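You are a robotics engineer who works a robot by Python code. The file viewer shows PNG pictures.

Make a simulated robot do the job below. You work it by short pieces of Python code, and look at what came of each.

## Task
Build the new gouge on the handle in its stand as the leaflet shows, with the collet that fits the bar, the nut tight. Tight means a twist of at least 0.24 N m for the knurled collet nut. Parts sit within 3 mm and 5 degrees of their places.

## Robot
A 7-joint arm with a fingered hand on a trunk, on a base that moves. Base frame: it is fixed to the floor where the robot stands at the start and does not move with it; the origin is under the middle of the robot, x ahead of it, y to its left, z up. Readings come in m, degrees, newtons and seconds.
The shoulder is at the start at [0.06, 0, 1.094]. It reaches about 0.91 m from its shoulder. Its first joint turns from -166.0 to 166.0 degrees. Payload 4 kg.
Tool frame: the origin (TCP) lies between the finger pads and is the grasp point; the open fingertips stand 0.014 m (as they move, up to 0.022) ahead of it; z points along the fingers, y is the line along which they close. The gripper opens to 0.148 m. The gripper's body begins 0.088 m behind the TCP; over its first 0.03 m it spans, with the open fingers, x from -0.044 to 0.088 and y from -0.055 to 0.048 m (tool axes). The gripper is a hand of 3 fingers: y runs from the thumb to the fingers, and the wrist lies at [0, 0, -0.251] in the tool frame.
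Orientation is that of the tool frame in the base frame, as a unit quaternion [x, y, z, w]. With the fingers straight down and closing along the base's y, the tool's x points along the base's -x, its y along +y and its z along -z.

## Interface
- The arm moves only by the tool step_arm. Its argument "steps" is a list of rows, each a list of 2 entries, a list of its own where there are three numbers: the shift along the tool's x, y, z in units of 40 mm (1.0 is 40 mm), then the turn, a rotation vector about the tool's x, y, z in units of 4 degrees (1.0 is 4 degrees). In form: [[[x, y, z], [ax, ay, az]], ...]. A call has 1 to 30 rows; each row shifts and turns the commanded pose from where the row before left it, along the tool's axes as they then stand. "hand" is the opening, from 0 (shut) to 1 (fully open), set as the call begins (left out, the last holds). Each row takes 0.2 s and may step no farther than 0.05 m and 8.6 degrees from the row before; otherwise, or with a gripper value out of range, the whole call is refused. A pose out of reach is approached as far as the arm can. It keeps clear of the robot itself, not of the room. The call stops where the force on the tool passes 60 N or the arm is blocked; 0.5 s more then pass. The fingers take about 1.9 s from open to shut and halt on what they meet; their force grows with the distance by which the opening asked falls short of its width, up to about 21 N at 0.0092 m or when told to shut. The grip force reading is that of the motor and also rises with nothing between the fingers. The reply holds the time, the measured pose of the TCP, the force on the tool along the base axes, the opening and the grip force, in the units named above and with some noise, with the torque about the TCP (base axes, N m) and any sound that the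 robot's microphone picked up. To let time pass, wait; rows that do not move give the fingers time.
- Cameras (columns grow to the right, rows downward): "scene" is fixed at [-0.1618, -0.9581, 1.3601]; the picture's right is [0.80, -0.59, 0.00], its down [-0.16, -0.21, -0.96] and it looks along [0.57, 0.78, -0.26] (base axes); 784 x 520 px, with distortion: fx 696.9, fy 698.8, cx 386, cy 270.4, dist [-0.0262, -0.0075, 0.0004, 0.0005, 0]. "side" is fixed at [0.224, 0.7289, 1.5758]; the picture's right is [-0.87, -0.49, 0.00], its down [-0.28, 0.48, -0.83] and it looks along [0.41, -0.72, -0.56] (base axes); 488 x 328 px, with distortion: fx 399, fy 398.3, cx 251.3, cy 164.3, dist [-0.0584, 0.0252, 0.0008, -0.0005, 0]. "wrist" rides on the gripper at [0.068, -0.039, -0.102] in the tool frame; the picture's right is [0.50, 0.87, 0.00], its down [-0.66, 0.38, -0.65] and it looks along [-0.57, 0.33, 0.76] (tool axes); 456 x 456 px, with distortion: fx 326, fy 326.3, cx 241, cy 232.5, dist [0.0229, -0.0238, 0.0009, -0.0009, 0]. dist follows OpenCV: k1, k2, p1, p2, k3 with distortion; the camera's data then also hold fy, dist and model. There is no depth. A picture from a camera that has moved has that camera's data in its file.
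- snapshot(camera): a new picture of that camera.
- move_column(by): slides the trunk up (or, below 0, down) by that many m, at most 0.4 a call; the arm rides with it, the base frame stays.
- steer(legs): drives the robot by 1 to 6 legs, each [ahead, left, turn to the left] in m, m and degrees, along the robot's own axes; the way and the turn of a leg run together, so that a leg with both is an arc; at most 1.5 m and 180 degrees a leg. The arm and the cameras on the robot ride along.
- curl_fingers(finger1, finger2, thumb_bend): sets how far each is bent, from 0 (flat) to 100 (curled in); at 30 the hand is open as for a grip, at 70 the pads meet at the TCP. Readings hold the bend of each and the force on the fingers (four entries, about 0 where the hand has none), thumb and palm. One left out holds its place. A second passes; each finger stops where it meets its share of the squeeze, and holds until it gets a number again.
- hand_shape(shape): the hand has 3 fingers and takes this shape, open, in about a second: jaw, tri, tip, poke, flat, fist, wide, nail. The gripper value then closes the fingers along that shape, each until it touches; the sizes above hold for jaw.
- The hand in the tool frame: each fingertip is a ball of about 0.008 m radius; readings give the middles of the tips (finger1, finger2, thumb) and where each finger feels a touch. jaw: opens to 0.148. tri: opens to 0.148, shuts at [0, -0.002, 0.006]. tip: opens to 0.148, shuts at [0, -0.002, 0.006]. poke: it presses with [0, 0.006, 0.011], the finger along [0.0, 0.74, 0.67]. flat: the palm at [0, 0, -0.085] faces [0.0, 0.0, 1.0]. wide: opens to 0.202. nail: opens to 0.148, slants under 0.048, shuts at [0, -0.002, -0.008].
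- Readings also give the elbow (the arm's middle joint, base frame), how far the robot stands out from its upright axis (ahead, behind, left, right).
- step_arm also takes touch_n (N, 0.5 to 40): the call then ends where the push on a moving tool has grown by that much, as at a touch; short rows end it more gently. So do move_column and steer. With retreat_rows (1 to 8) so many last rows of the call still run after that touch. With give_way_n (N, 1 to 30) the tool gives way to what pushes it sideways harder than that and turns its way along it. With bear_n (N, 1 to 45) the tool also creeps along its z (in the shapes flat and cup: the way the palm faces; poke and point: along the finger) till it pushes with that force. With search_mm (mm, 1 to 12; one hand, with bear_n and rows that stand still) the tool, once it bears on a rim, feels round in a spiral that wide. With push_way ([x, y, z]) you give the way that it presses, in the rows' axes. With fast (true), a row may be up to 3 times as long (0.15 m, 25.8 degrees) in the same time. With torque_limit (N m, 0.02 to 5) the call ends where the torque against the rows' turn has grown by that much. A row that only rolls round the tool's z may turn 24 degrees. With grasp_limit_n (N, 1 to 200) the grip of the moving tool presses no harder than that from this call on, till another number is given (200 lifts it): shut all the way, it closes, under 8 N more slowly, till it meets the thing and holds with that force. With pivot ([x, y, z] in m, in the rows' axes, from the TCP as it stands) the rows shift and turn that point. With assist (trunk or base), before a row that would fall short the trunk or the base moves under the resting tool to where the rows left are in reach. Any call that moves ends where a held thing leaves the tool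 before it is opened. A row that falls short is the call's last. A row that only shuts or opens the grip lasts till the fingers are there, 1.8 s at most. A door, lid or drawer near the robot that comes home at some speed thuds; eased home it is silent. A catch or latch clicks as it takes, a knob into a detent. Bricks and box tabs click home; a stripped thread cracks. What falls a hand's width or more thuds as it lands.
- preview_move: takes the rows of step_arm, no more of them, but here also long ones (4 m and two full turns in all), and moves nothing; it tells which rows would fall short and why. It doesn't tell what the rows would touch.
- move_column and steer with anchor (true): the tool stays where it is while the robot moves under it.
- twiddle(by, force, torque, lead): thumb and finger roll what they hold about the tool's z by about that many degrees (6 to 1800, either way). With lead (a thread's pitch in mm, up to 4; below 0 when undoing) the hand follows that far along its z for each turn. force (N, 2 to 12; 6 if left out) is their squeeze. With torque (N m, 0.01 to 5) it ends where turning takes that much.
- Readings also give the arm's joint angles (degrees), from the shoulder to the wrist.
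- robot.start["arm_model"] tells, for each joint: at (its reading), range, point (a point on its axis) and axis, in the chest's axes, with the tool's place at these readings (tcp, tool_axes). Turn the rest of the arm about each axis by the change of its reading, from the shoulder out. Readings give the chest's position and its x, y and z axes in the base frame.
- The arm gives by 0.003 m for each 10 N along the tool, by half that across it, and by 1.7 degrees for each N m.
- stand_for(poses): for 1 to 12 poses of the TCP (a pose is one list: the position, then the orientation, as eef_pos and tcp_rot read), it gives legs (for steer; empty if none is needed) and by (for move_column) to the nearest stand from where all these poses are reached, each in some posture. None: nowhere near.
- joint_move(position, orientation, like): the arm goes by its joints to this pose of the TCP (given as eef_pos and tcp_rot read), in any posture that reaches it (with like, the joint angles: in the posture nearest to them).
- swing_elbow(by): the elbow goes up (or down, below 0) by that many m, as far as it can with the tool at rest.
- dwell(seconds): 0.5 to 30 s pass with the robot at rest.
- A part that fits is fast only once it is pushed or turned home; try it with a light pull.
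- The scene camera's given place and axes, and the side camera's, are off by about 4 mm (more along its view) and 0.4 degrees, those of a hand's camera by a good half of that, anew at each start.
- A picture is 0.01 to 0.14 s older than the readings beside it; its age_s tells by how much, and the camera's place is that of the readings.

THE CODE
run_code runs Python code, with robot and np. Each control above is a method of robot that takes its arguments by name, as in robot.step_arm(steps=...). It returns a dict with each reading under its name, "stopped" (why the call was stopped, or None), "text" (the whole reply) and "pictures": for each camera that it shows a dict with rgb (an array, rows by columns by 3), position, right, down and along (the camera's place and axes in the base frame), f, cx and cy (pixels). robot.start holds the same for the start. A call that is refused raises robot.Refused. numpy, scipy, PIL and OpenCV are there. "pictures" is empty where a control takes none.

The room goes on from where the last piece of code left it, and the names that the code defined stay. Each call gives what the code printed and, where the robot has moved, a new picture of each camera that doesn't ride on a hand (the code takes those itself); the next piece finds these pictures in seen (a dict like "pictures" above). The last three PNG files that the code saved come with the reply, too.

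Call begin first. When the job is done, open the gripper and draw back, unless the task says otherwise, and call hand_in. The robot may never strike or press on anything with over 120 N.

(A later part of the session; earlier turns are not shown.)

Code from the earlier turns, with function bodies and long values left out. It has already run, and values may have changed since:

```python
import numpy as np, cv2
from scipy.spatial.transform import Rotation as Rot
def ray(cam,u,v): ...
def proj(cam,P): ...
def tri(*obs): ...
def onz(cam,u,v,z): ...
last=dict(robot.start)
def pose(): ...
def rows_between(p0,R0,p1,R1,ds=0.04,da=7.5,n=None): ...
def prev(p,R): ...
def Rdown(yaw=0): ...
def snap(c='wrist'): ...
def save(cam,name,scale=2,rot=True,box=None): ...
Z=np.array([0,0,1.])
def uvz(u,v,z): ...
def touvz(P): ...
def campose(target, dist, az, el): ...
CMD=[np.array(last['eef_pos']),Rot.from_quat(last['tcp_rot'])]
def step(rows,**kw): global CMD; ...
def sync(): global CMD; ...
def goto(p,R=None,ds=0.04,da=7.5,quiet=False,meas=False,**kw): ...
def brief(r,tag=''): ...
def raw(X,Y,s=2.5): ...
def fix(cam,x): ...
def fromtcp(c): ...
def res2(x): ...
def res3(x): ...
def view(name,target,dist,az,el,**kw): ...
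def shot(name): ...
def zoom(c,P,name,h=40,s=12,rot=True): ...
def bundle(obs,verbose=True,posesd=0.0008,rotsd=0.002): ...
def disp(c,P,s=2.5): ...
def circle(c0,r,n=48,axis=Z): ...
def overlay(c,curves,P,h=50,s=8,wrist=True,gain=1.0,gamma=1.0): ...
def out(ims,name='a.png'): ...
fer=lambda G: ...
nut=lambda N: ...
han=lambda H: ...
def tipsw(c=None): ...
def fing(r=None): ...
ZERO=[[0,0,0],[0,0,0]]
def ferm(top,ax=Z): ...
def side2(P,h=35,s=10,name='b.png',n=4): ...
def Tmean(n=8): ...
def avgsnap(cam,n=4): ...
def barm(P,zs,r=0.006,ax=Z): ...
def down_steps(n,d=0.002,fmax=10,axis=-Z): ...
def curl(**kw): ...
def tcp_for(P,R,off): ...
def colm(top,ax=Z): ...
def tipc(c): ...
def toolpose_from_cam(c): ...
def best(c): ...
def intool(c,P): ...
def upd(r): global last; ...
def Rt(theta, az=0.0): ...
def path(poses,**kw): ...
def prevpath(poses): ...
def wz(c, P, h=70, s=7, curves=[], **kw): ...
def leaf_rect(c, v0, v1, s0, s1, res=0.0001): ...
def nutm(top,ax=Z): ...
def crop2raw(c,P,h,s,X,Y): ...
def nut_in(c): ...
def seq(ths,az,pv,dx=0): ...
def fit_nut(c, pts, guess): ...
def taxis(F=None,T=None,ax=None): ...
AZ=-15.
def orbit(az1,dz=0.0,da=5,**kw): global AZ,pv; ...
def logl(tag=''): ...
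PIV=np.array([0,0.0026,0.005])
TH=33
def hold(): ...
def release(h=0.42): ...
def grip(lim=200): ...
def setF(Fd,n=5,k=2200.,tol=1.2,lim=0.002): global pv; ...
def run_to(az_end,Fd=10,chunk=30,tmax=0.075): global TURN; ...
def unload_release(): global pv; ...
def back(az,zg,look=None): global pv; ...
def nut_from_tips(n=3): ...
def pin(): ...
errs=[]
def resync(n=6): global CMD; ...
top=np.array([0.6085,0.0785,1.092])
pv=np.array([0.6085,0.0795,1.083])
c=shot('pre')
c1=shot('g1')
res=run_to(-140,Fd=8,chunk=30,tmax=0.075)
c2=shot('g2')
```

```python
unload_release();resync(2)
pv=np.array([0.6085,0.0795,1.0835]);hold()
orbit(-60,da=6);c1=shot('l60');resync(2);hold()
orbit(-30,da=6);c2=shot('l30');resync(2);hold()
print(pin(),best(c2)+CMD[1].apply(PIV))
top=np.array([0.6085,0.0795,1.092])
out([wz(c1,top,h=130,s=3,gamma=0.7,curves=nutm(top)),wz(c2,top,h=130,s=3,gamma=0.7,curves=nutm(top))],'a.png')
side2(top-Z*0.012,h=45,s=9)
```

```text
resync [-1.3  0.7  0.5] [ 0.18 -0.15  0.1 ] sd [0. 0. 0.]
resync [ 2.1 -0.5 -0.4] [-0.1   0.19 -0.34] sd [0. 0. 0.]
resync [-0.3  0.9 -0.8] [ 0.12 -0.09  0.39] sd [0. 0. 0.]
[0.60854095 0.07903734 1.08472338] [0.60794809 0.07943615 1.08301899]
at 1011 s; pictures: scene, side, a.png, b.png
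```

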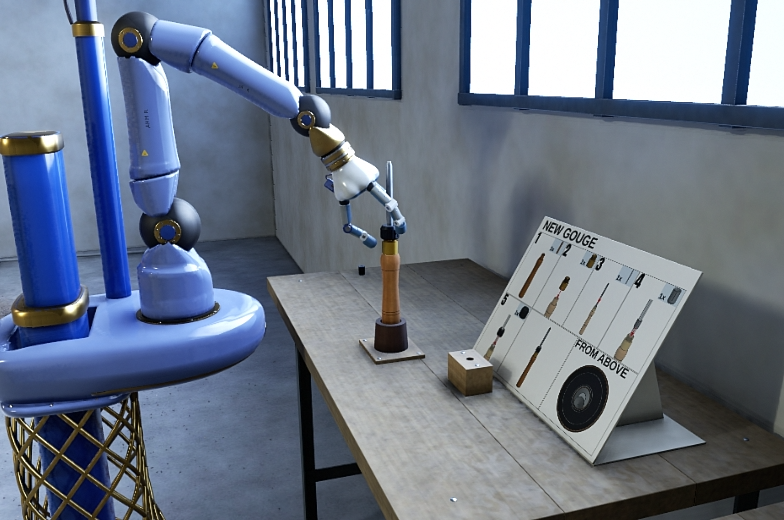

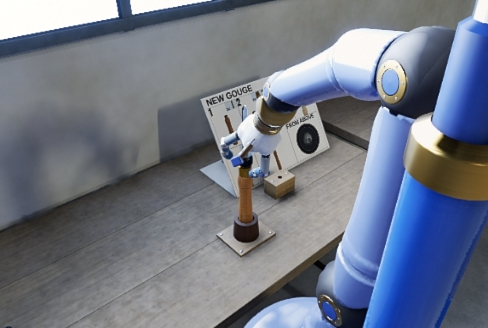

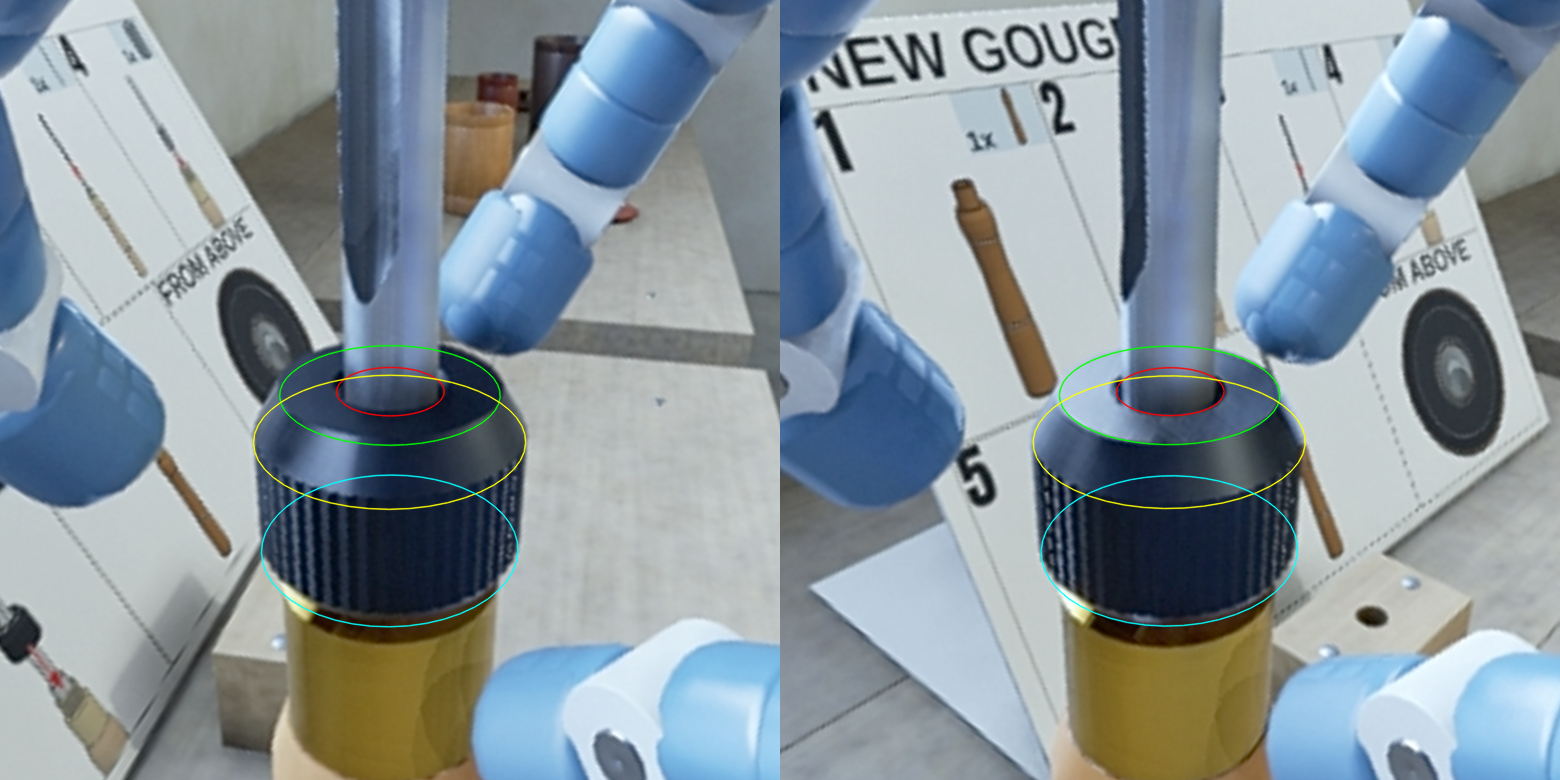

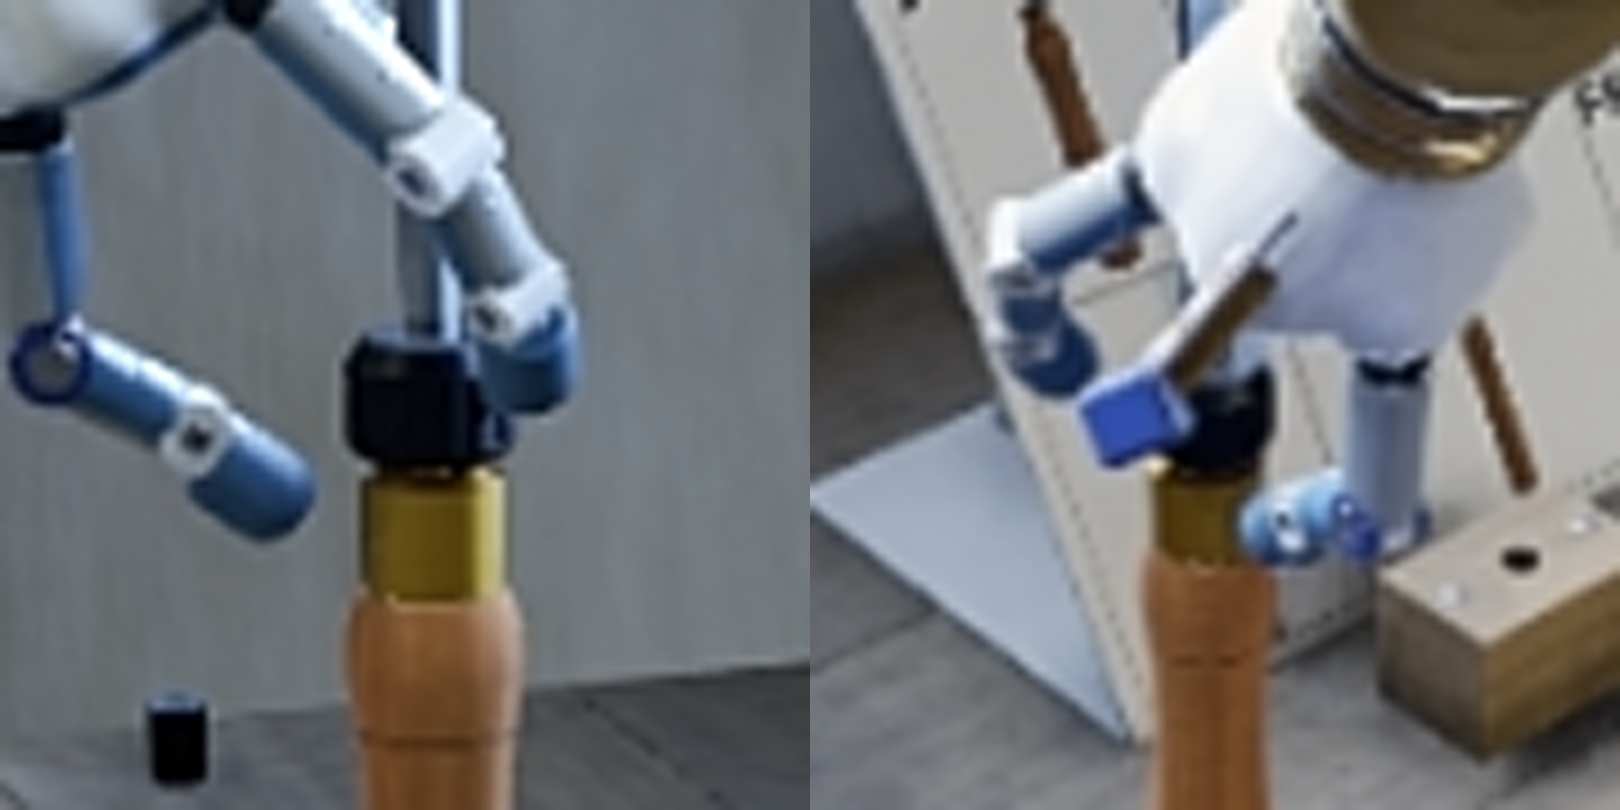

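```python
S0=np.array([0.6085,0.0795,0.88])
LEAN=dict(psi=-55.,phi=0.,ex=0.)
def lpose(az,dz=0):
    d=np.array([np.cos(np.radians(LEAN['psi'])),np.sin(np.radians(LEAN['psi'])),0])
    Rl=Rot.from_rotvec(np.radians(LEAN['phi'])*np.cross(Z,d))
    P=S0+Rl.apply(pv+Z*dz-S0)+d*LEAN['ex'];R=Rl*Rt(TH,az)
    return tcp_for(P,R,PIV),R,Rl.apply(Z),d
def lhold(**kw):
    p,R,_,_=lpose(AZ);return goto(p,R,quiet=True,ds=0.002,da=1.5,**kw)
def lmeas(n=4,tag=''):
    F,T=Tmean(n);_,_,ax,d=lpose(AZ)
    Tp=T+np.cross(-CMD[1].apply(PIV),F)
    t=Tp@ax;fs=-(F@d);fl=F@np.cross(Z,d)
    print(tag,'az',round(AZ,1),'phi',round(LEAN['phi'],2),'ex',round(LEAN['ex']*1000,1),'side',round(fs,1),'lat',round(fl,1),'down',round(F@ax,1),'Tax',round(t,3),'T',Tp.round(2),'ff',[last['finger forces'][i] for i in(0,1,4)],'palm',last['finger forces'][5],'pin',pin().round(4))
    return fs,F@ax,t
pv=np.array([0.6085,0.0795,1.0845]);hold()
grip();fing();print(nut_from_tips());lmeas(tag='grip')
for i in range(3):
    fs,fd,t=lmeas(2)
    if abs(fd-5)<1.2:break
    pv[2]+=np.clip((fd-5)/2200,-0.002,0.002);lhold()
for i in range(12):
    if LEAN['phi']<3.6 and fs<3: LEAN['phi']+=0.6
    else: LEAN['ex']+=0.0015
    lhold();fs,fd,t=lmeas(2)
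    if fs>7:break
c1=shot('lean1');fing()
out([wz(c1,pin()+Z*0.008,h=130,s=3,gamma=0.7)],'a.png')
side2(top-Z*0.06,h=110,s=4)
```

```text
tips [[0.0225, 0.0129, 0.0062], [-0.0202, 0.0125, 0.005], [-0.0007, -0.0229, 0.0059]] ff [13.5, 11.4, 0.0, 0.0, 11.4, 0.1] bend [61.0, 62.0, 62.0]
(array([0.00224186, 0.00021987, 0.02246364]), array([ 0.00460338,  0.00539193, -0.01384252]))
grip az -30 phi 0.0 ex 0.0 side 0.5 lat -0.2 down 1.2 Tax -0.015 T [ 0.06  0.02 -0.01] ff [14.2, 10.8, 11.1] palm 0.0 pin [0.6077 0.0794 1.0863]
 az -30 phi 0.0 ex 0.0 side 1.2 lat -0.3 down 1.2 Tax -0.006 T [ 0.02  0.02 -0.01] ff [14.3, 10.6, 11.0] palm 0.0 pin [0.6077 0.0794 1.0863]
 az -30 phi 0.0 ex 0.0 side 0.5 lat -0.0 down 5.7 Tax -0.011 T [ 0.    0.02 -0.01] ff [9.7, 6.1, 6.8] palm 0.0 pin [0.6075 0.0792 1.0861]
 az -30 phi 0.6 ex 0.0 side 0.6 lat 0.3 down 5.9 Tax -0.038 T [ 0.01  0.02 -0.04] ff [11.5, 7.8, 7.6] palm 0.0 pin [0.6078 0.0769 1.0858]
 az -30 phi 1.2 ex 0.0 side 0.4 lat -0.4 down 6.6 Tax 0.01 T [-0.    0.04  0.01] ff [11.3, 8.2, 7.2] palm 0.0 pin [0.6089 0.0749 1.0856]
 az -30 phi 1.8 ex 0.0 side 0.2 lat -0.3 down 6.0 Tax -0.005 T [-0.03  0.03 -0.  ] ff [11.7, 8.6, 7.1] palm 0.0 pin [0.6106 0.0737 1.0859]
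 az -30 phi 2.4 ex 0.0 side 0.6 lat -0.5 down 6.3 Tax -0.045 T [-0.03 -0.01 -0.04] ff [7.9, 5.9, 3.9] palm 0.0 pin [0.6101 0.071  1.086 ]
 az -30 phi 3.0 ex 0.0 side 1.5 lat -0.4 down 5.8 Tax 0.016 T [-0.02  0.04  0.02] ff [7.4, 5.5, 4.1] palm 0.0 pin [0.6134 0.0696 1.0858]
 az -30 phi 3.6 ex 0.0 side 1.5 lat -0.0 down 5.9 Tax 0.01 T [-0.03  0.01  0.01] ff [7.4, 5.8, 3.8] palm 0.1 pin [0.6147 0.0686 1.0854]
 az -30 phi 3.6 ex 1.5 side 1.3 lat -1.0 down 6.2 Tax -0.022 T [-0.03  0.04 -0.02] ff [7.4, 5.6, 4.4] palm 0.1 pin [0.6154 0.0662 1.0859]
 az -30 phi 3.6 ex 3.0 side 2.7 lat 0.2 down 5.7 Tax -0.007 T [ 0.03  0.03 -0.01] ff [7.4, 5.3, 5.2] palm 0.1 pin [0.6157 0.0658 1.0852]
 az -30 phi 3.6 ex 4.5 side 3.6 lat 0.8 down 5.5 Tax 0.018 T [0.04 0.04 0.02] ff [7.3, 5.1, 5.6] palm 0.0 pin [0.6157 0.0655 1.0852]
 az -30 phi 3.6 ex 6.0 side 5.5 lat -0.2 down 6.5 Tax 0.006 T [0.03 0.08 0.01] ff [7.1, 5.8, 7.2] palm 0.0 pin [0.6162 0.0667 1.0866]
 az -30 phi 3.6 ex 7.5 side 7.8 lat -0.0 down 8.4 Tax -0.01 T [ 0.06  0.12 -0.01] ff [7.2, 5.5, 8.8] palm 0.0 pin [0.6175 0.0639 1.0861]
   tips [[0.0225, 0.0129, 0.0057], [-0.0203, 0.0117, 0.0043], [0.0006, -0.0229, 0.0048]] ff [7.1, 5.5, 0.1, 0.0, 8.8, 0.0] bend [61.0, 62.0, 61.0]
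at 1033 s; pictures: scene, side, a.png, b.png
```

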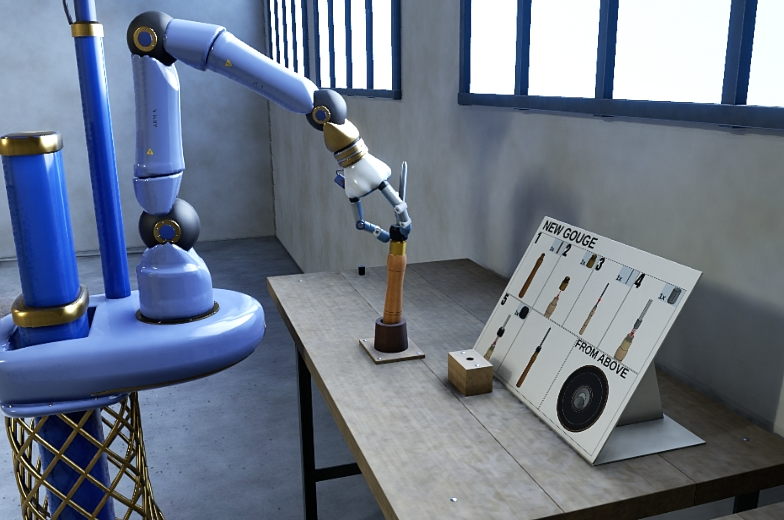

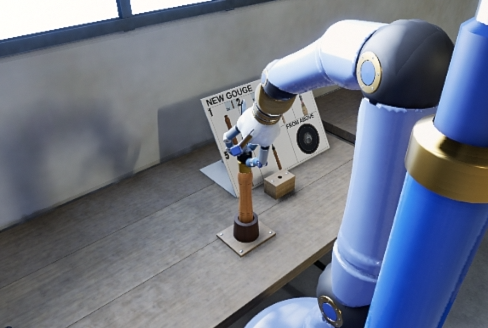

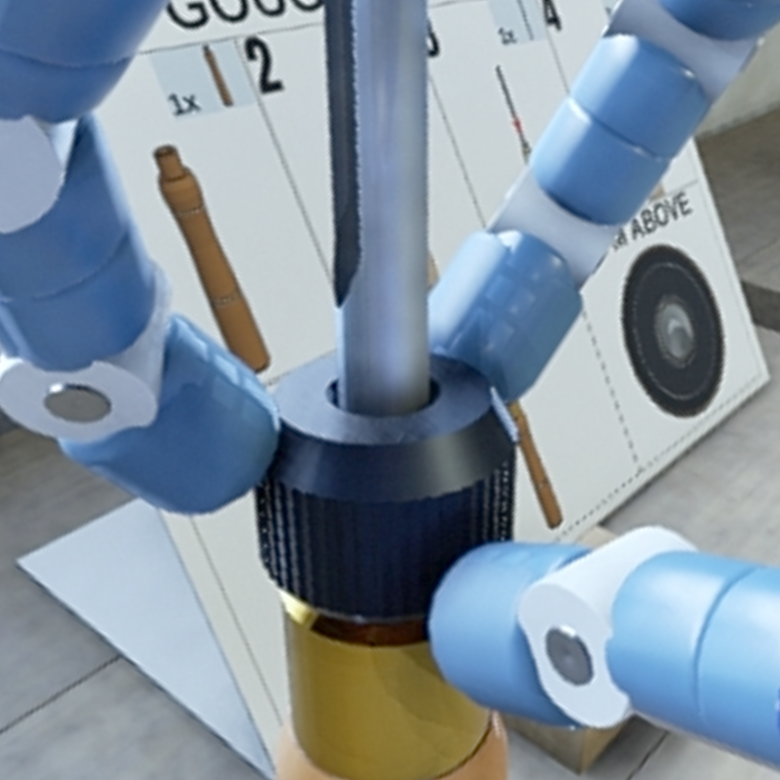

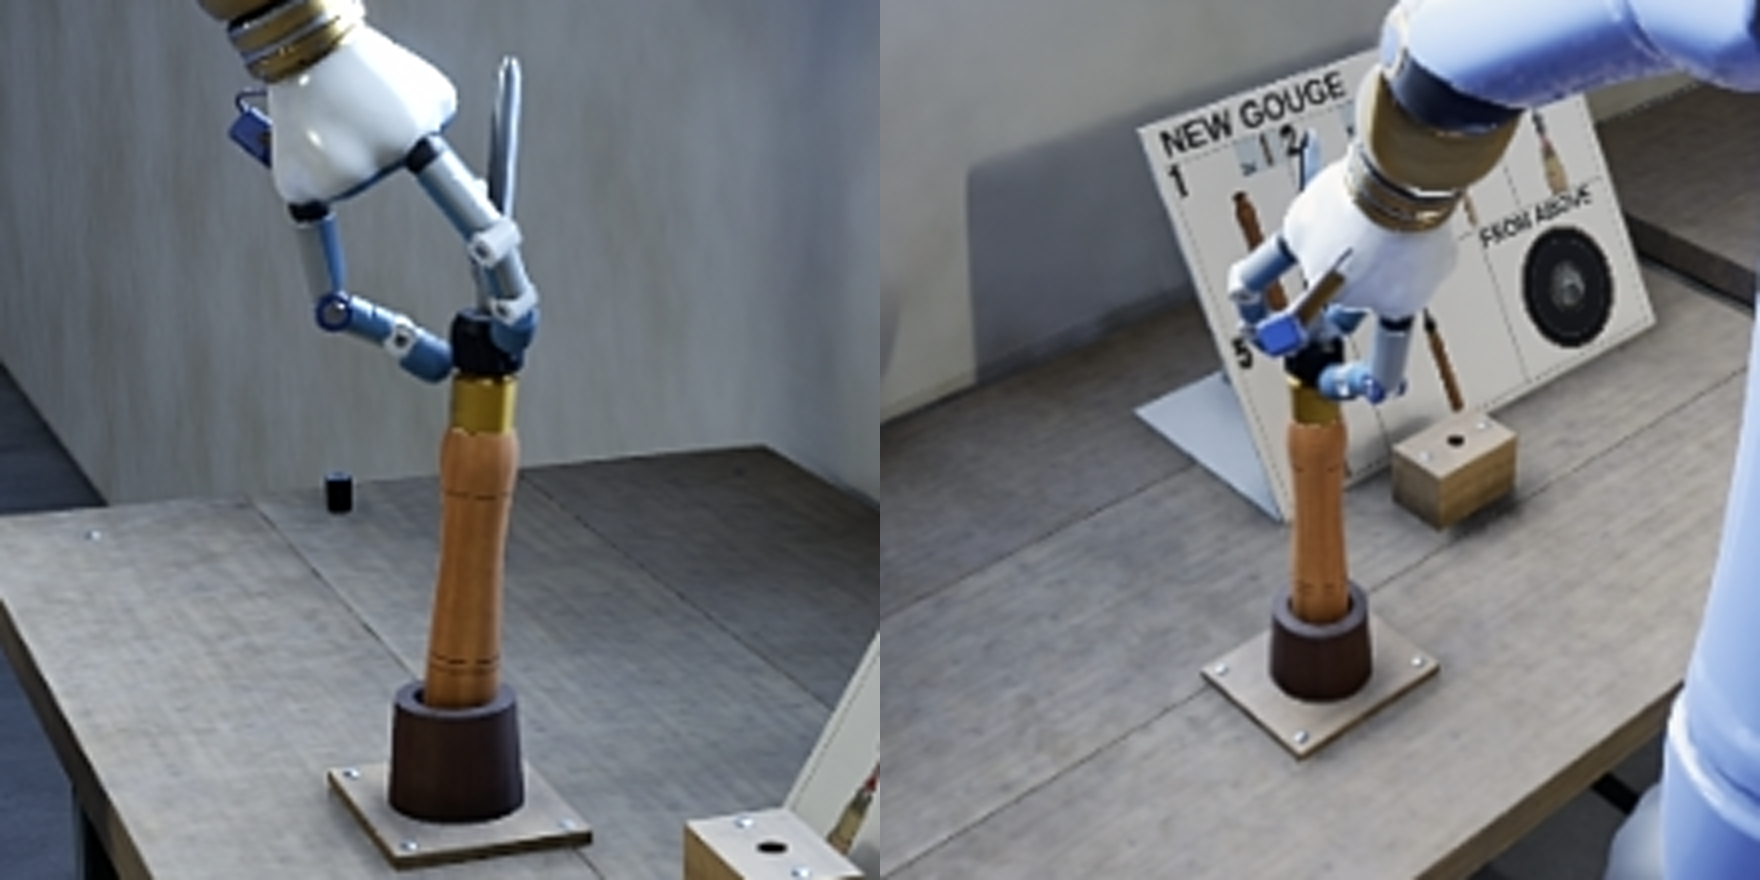

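```python
def unlean():
    LEAN['ex']=min(LEAN['ex'],0.004);lhold();LEAN['ex']=0;lhold()
    while LEAN['phi']>0:
        LEAN['phi']=max(0,LEAN['phi']-1.2);lhold()
def lsetF(Fd,n=3,tol=1.2):
    for i in range(n):
        fs,fd,t=lmeas(2,'setF')
        if abs(fd-Fd)<tol:break
        pv[2]+=np.clip((fd-Fd)/2200,-0.002,0.002);lhold()
    return fs,fd,t
unlean();lmeas(2,'upright');unload_release()
c=shot('r');e=best(c)-CMD[0];print('err',(e*1000).round(1),'pose',((pose()[0]-CMD[0])*1000).round(1),np.degrees((pose()[1]*CMD[1].inv()).as_rotvec()).round(2))
CMD[0]=CMD[0]+e
pv=np.array([0.6085,0.0795,1.0825]);hold()
grip();fing();print(nut_from_tips());lmeas(tag='grip')
lsetF(6)
c1=shot('lean1');fing()
out([wz(c,pin()+Z*0.008,h=130,s=3,gamma=0.7),wz(c1,pin()+Z*0.008,h=130,s=3,gamma=0.7)],'a.png')
side2(top-Z*0.012,h=45,s=9)
```

```text
upright az -30 phi 0 ex 0 side 0.8 lat -0.5 down 5.0 Tax 0.001 T [-0.01  0.04  0.  ] ff [6.1, 4.6, 4.2] palm 0.1 pin [0.607  0.0794 1.0856]
err [-1.2 -0.6  0.6] pose [-0.3 -0.6  1.1] [ 0.13  0.02 -0.15]
   tips [[0.021, 0.0119, 0.0062], [-0.0218, 0.0124, 0.0049], [-0.0005, -0.0246, 0.0058]] ff [13.0, 13.4, 0.0, 0.0, 13.2, 0.0] bend [62.0, 61.0, 60.0]
(array([ 0.00097169, -0.00095456,  0.02269329]), array([ 0.00407946,  0.0038616 , -0.01519208]))
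grip az -30 phi 0 ex 0 side 0.6 lat -0.7 down -1.0 Tax -0.013 T [ 0.07  0.16 -0.01] ff [12.7, 13.6, 13.5] palm 0.0 pin [0.6091 0.0793 1.0824]
setF az -30 phi 0 ex 0 side 1.2 lat -0.2 down -1.6 Tax 0.008 T [0.08 0.2  0.01] ff [13.6, 14.0, 13.0] palm 0.1 pin [0.6091 0.0792 1.0823]
setF az -30 phi 0 ex 0 side 0.5 lat -0.2 down 0.4 Tax -0.015 T [ 0.05  0.16 -0.02] ff [14.3, 14.4, 13.2] palm 0.0 pin [0.6085 0.0797 1.0811]
setF az -30 phi 0 ex 0 side 1.0 lat -0.2 down 0.6 Tax 0.024 T [0.04 0.17 0.02] ff [17.9, 18.2, 16.9] palm 0.0 pin [0.6085 0.0779 1.0802]
   tips [[0.0201, 0.0126, 0.006], [-0.0213, 0.0133, 0.0048], [0.0, -0.0227, 0.0043]] ff [20.2, 20.5, 0.1, 0.0, 18.3, 0.1] bend [61.0, 61.0, 61.0]
at 1054 s; pictures: scene, side, a.png, b.png
```

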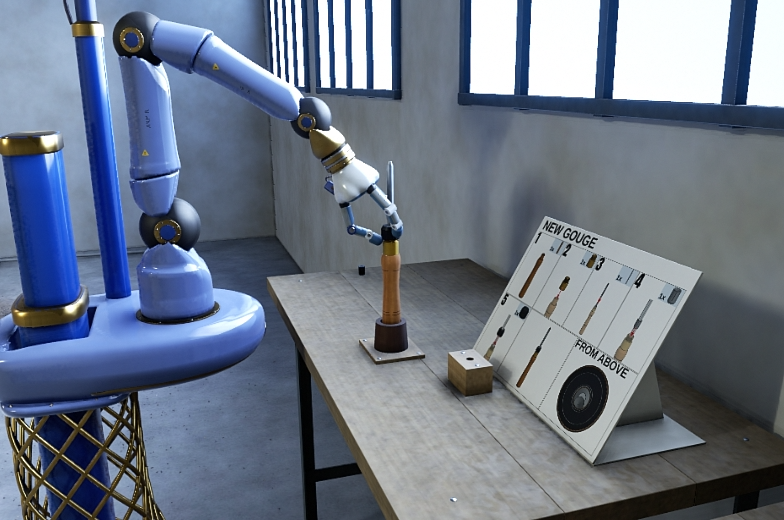

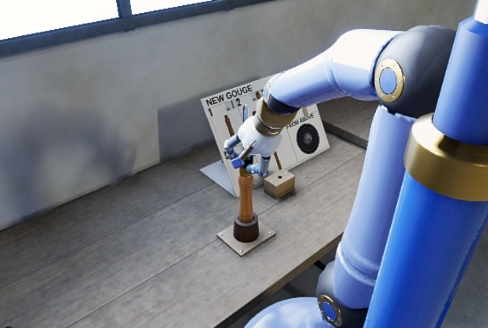

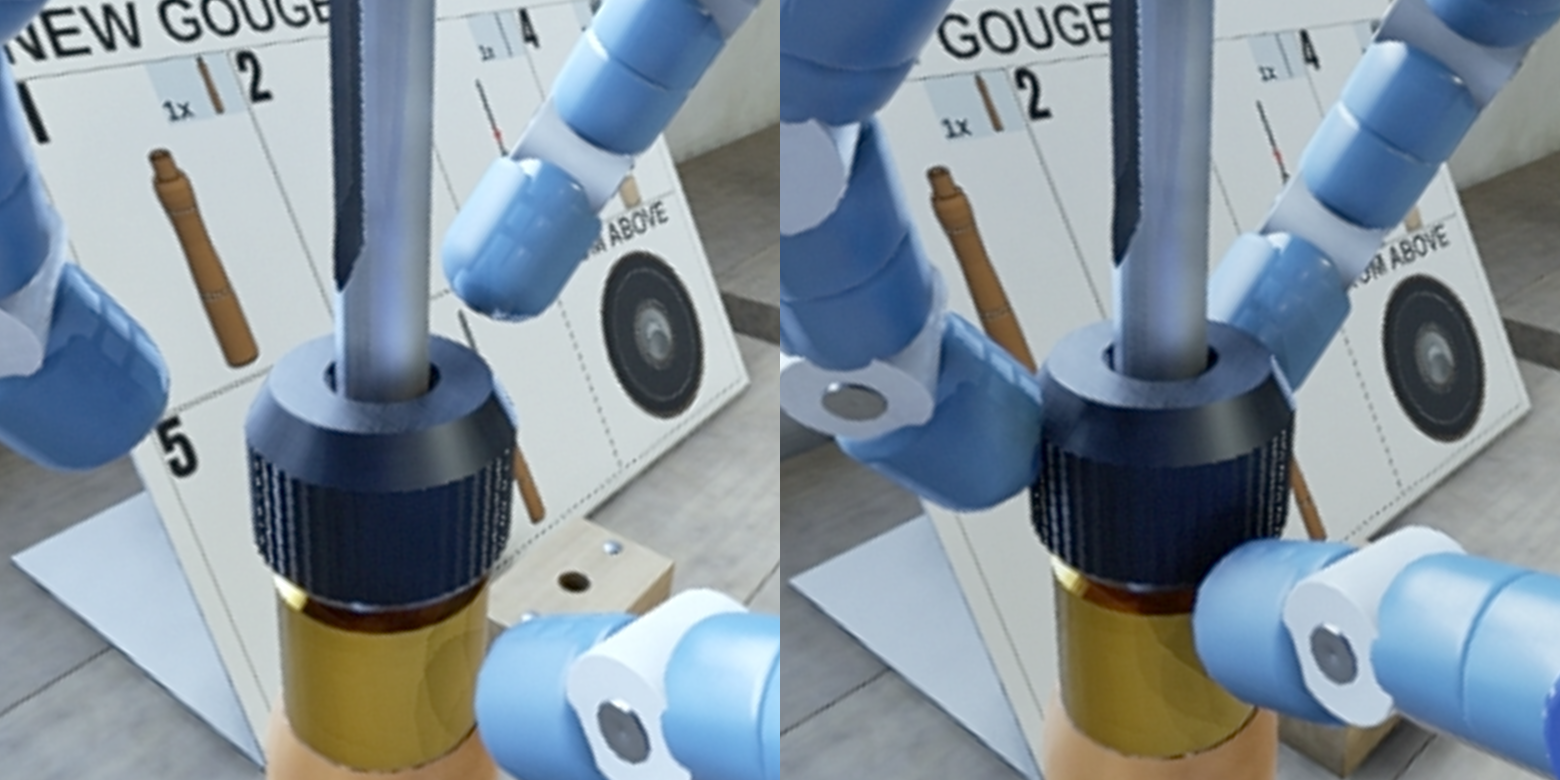

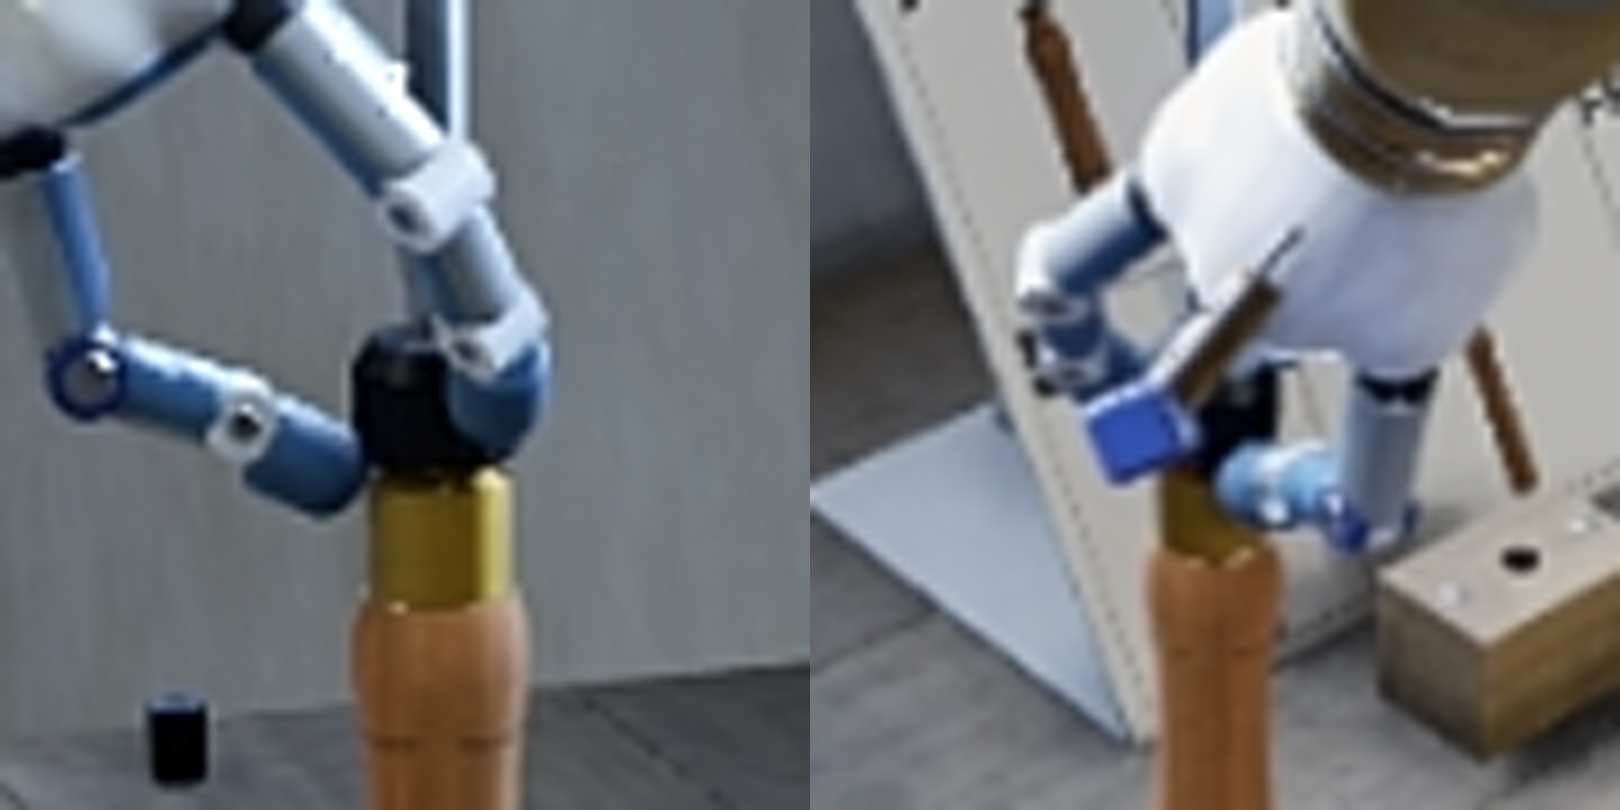

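```python
lmeas(2);pv[2]+=0.001;lhold();release(0.4)
pv=np.array([0.6085,0.0795,1.083]);hold()
c=shot('r');e=best(c)-CMD[0];print('err',(e*1000).round(1),'pose',((pose()[0]-CMD[0])*1000).round(1),np.degrees((pose()[1]*CMD[1].inv()).as_rotvec()).round(2))
CMD[0]=CMD[0]+e;hold()
orbit(-36)
side2(np.array([0.6085,0.0795,1.15]),h=60,s=7,name='a.png')
TH=30;goto(tcp_for(pv,Rt(TH,AZ),PIV),Rt(TH,AZ),da=1,quiet=True);lmeas(2)
side2(np.array([0.6085,0.0795,1.15]),h=60,s=7)
```

```text
az -30 phi 0 ex 0 side 0.7 lat 0.2 down 4.5 Tax 0.018 T [0.06 0.13 0.02] ff [20.3, 20.5, 18.3] palm 0.0 pin [0.6059 0.0786 1.0804]
err [-0.9 -1.3  0.5] pose [-0.7 -1.2  1.2] [ 0.12  0.05 -0.06]
 az -36 phi 0 ex 0 side -0.0 lat 0.2 down -0.5 Tax -0.016 T [ 0.03 -0.   -0.02] ff [0.0, 0.0, 0.0] palm 0.0 pin [0.6094 0.0797 1.0825]
at 1061 s; pictures: scene, side, a.png, b.png
```

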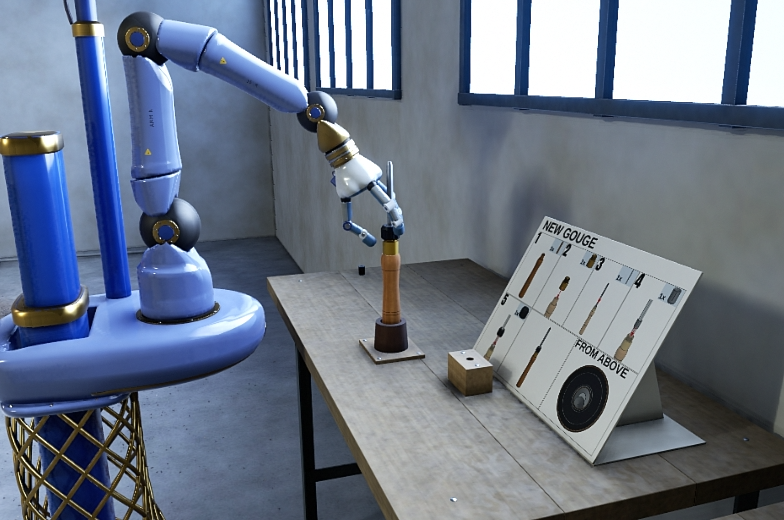

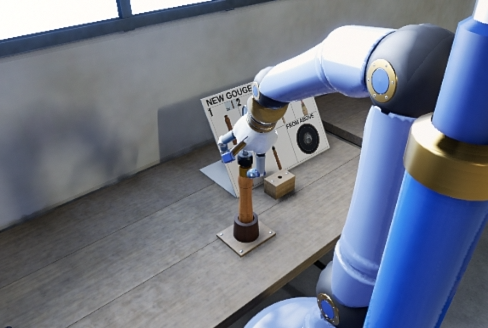

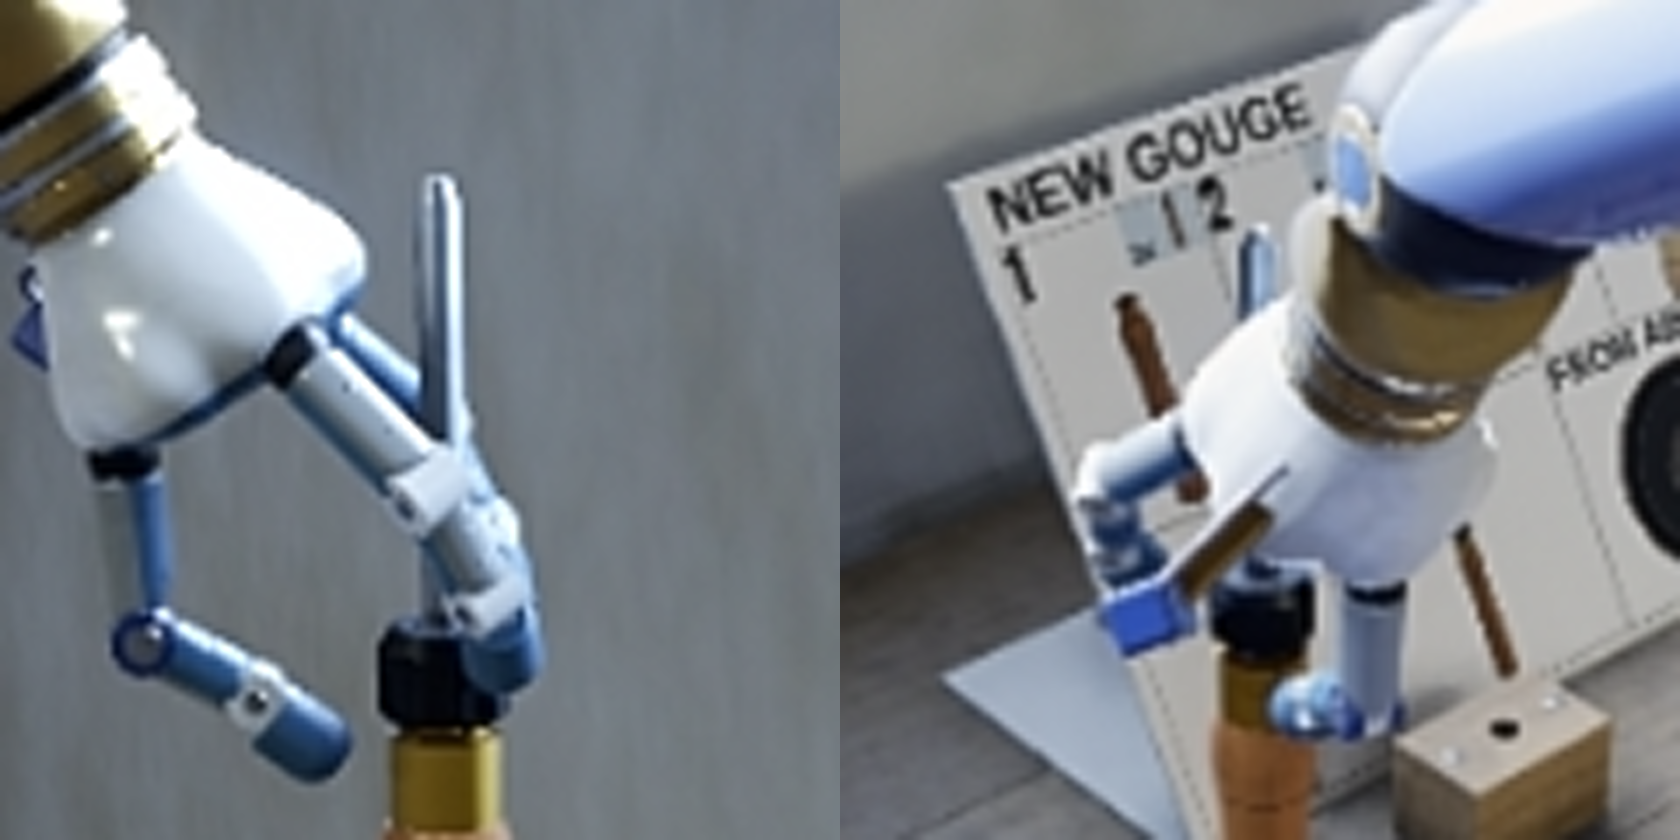

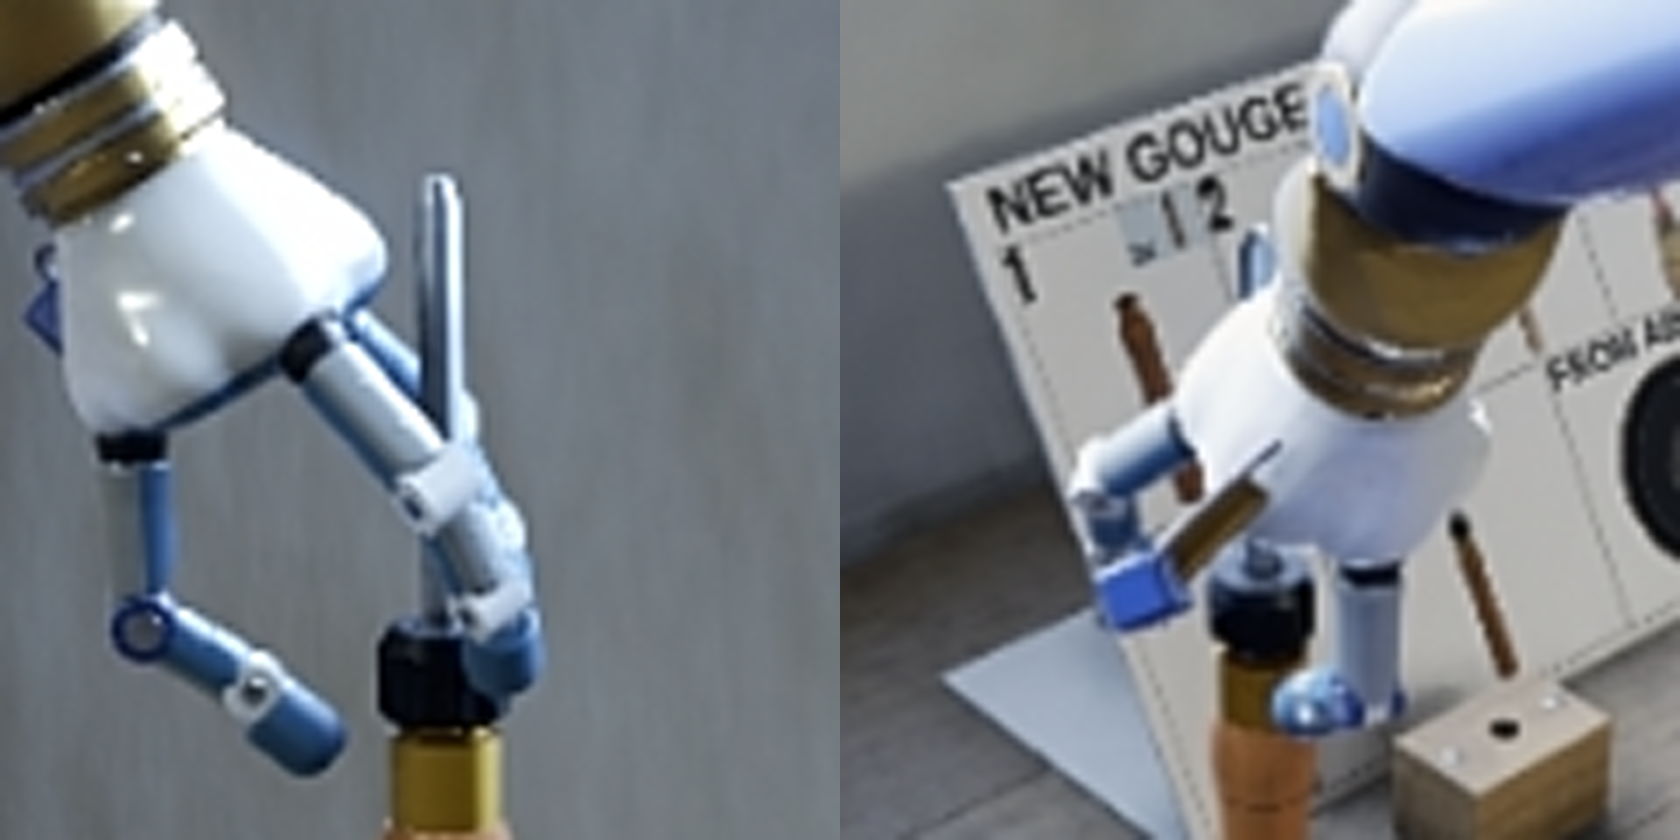

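```python
pv=np.array([0.6085,0.0795,1.0825]);hold()
LEAN.update(psi=-58.,phi=0.,ex=0.)
grip();fing();print(nut_from_tips());fs,fd,t=lmeas(tag='grip')
pv[2]-=0.001;lhold();fs,fd,t=lmeas(2)
for i in range(16):
    if LEAN['phi']<4.1 and fs<3: LEAN['phi']+=1.05
    else: LEAN['ex']+=0.0018
    lhold();fs,fd,t=lmeas(2)
    if fs>10:break
c1=shot('lean1');fing()
out([wz(c1,pin()+Z*0.008,h=130,s=4,gamma=0.7)],'a.png')
side2(pin()+Z*0.04,h=60,s=7)
```

```text
tips [[0.0201, 0.0109, 0.0046], [-0.0221, 0.0128, 0.0047], [-0.0001, -0.0227, 0.0047]] ff [18.7, 17.0, 0.0, 0.0, 17.6, 0.0] bend [62.0, 61.0, 62.0]
(array([-0.00016908, -0.00146635,  0.02228388]), array([ 0.00449641,  0.00535981, -0.01219346]))
grip az -36 phi 0.0 ex 0.0 side 0.6 lat -0.2 down -1.2 Tax 0.005 T [0.04 0.16 0.  ] ff [20.0, 18.4, 16.1] palm 0.0 pin [0.6097 0.0806 1.0813]
 az -36 phi 0.0 ex 0.0 side 0.8 lat -1.3 down 0.8 Tax -0.001 T [ 0.07  0.18 -0.  ] ff [20.9, 19.3, 15.4] palm 0.0 pin [0.609  0.08   1.0811]
 az -36 phi 1.05 ex 0.0 side 0.7 lat -0.7 down 0.0 Tax 0.014 T [0.04 0.2  0.02] ff [21.9, 20.3, 14.8] palm 0.0 pin [0.6117 0.0757 1.0803]
 az -36 phi 2.1 ex 0.0 side 0.7 lat -1.5 down -0.1 Tax 0.001 T [0.06 0.18 0.01] ff [22.6, 20.6, 15.1] palm 0.0 pin [0.6144 0.0744 1.0818]
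 az -36 phi 3.15 ex 0.0 side 0.7 lat -1.0 down -0.0 Tax 0.006 T [0.09 0.2  0.01] ff [22.6, 20.7, 14.8] palm 0.0 pin [0.615  0.0706 1.0808]
 az -36 phi 4.2 ex 0.0 side 1.5 lat -0.4 down 0.2 Tax 0.013 T [0.09 0.23 0.02] ff [22.2, 20.6, 14.4] palm 0.1 pin [0.6174 0.0687 1.0811]
 az -36 phi 4.2 ex 1.8 side 3.2 lat -1.0 down -0.5 Tax -0.002 T [0.09 0.23 0.01] ff [22.0, 20.3, 16.0] palm 0.1 pin [0.6179 0.0667 1.0816]
 az -36 phi 4.2 ex 3.6 side 5.2 lat -1.7 down -0.0 Tax 0.006 T [0.1  0.26 0.02] ff [22.2, 20.1, 16.8] palm 0.0 pin [0.6175 0.0663 1.0822]
 az -36 phi 4.2 ex 5.4 side 7.4 lat -1.0 down -0.9 Tax 0.011 T [0.13 0.25 0.02] ff [21.7, 19.5, 17.9] palm 0.1 pin [0.619  0.0653 1.0815]
 az -36 phi 4.2 ex 7.2 side 10.0 lat -1.5 down -0.6 Tax -0.009 T [0.17 0.31 0.  ] ff [21.2, 19.3, 19.1] palm 0.0 pin [0.62   0.065  1.0823]
 az -36 phi 4.2 ex 9.0 side 11.5 lat -2.7 down -0.8 Tax -0.002 T [0.18 0.31 0.01] ff [20.9, 19.5, 20.6] palm 0.1 pin [0.6192 0.0657 1.0809]
   tips [[0.0206, 0.0106, 0.0046], [-0.0211, 0.0116, 0.0048], [0.0006, -0.023, 0.0059]] ff [20.9, 19.4, 0.0, 0.1, 20.6, 0.1] bend [62.0, 62.0, 61.0]
at 1080 s; pictures: scene, side, a.png, b.png
```

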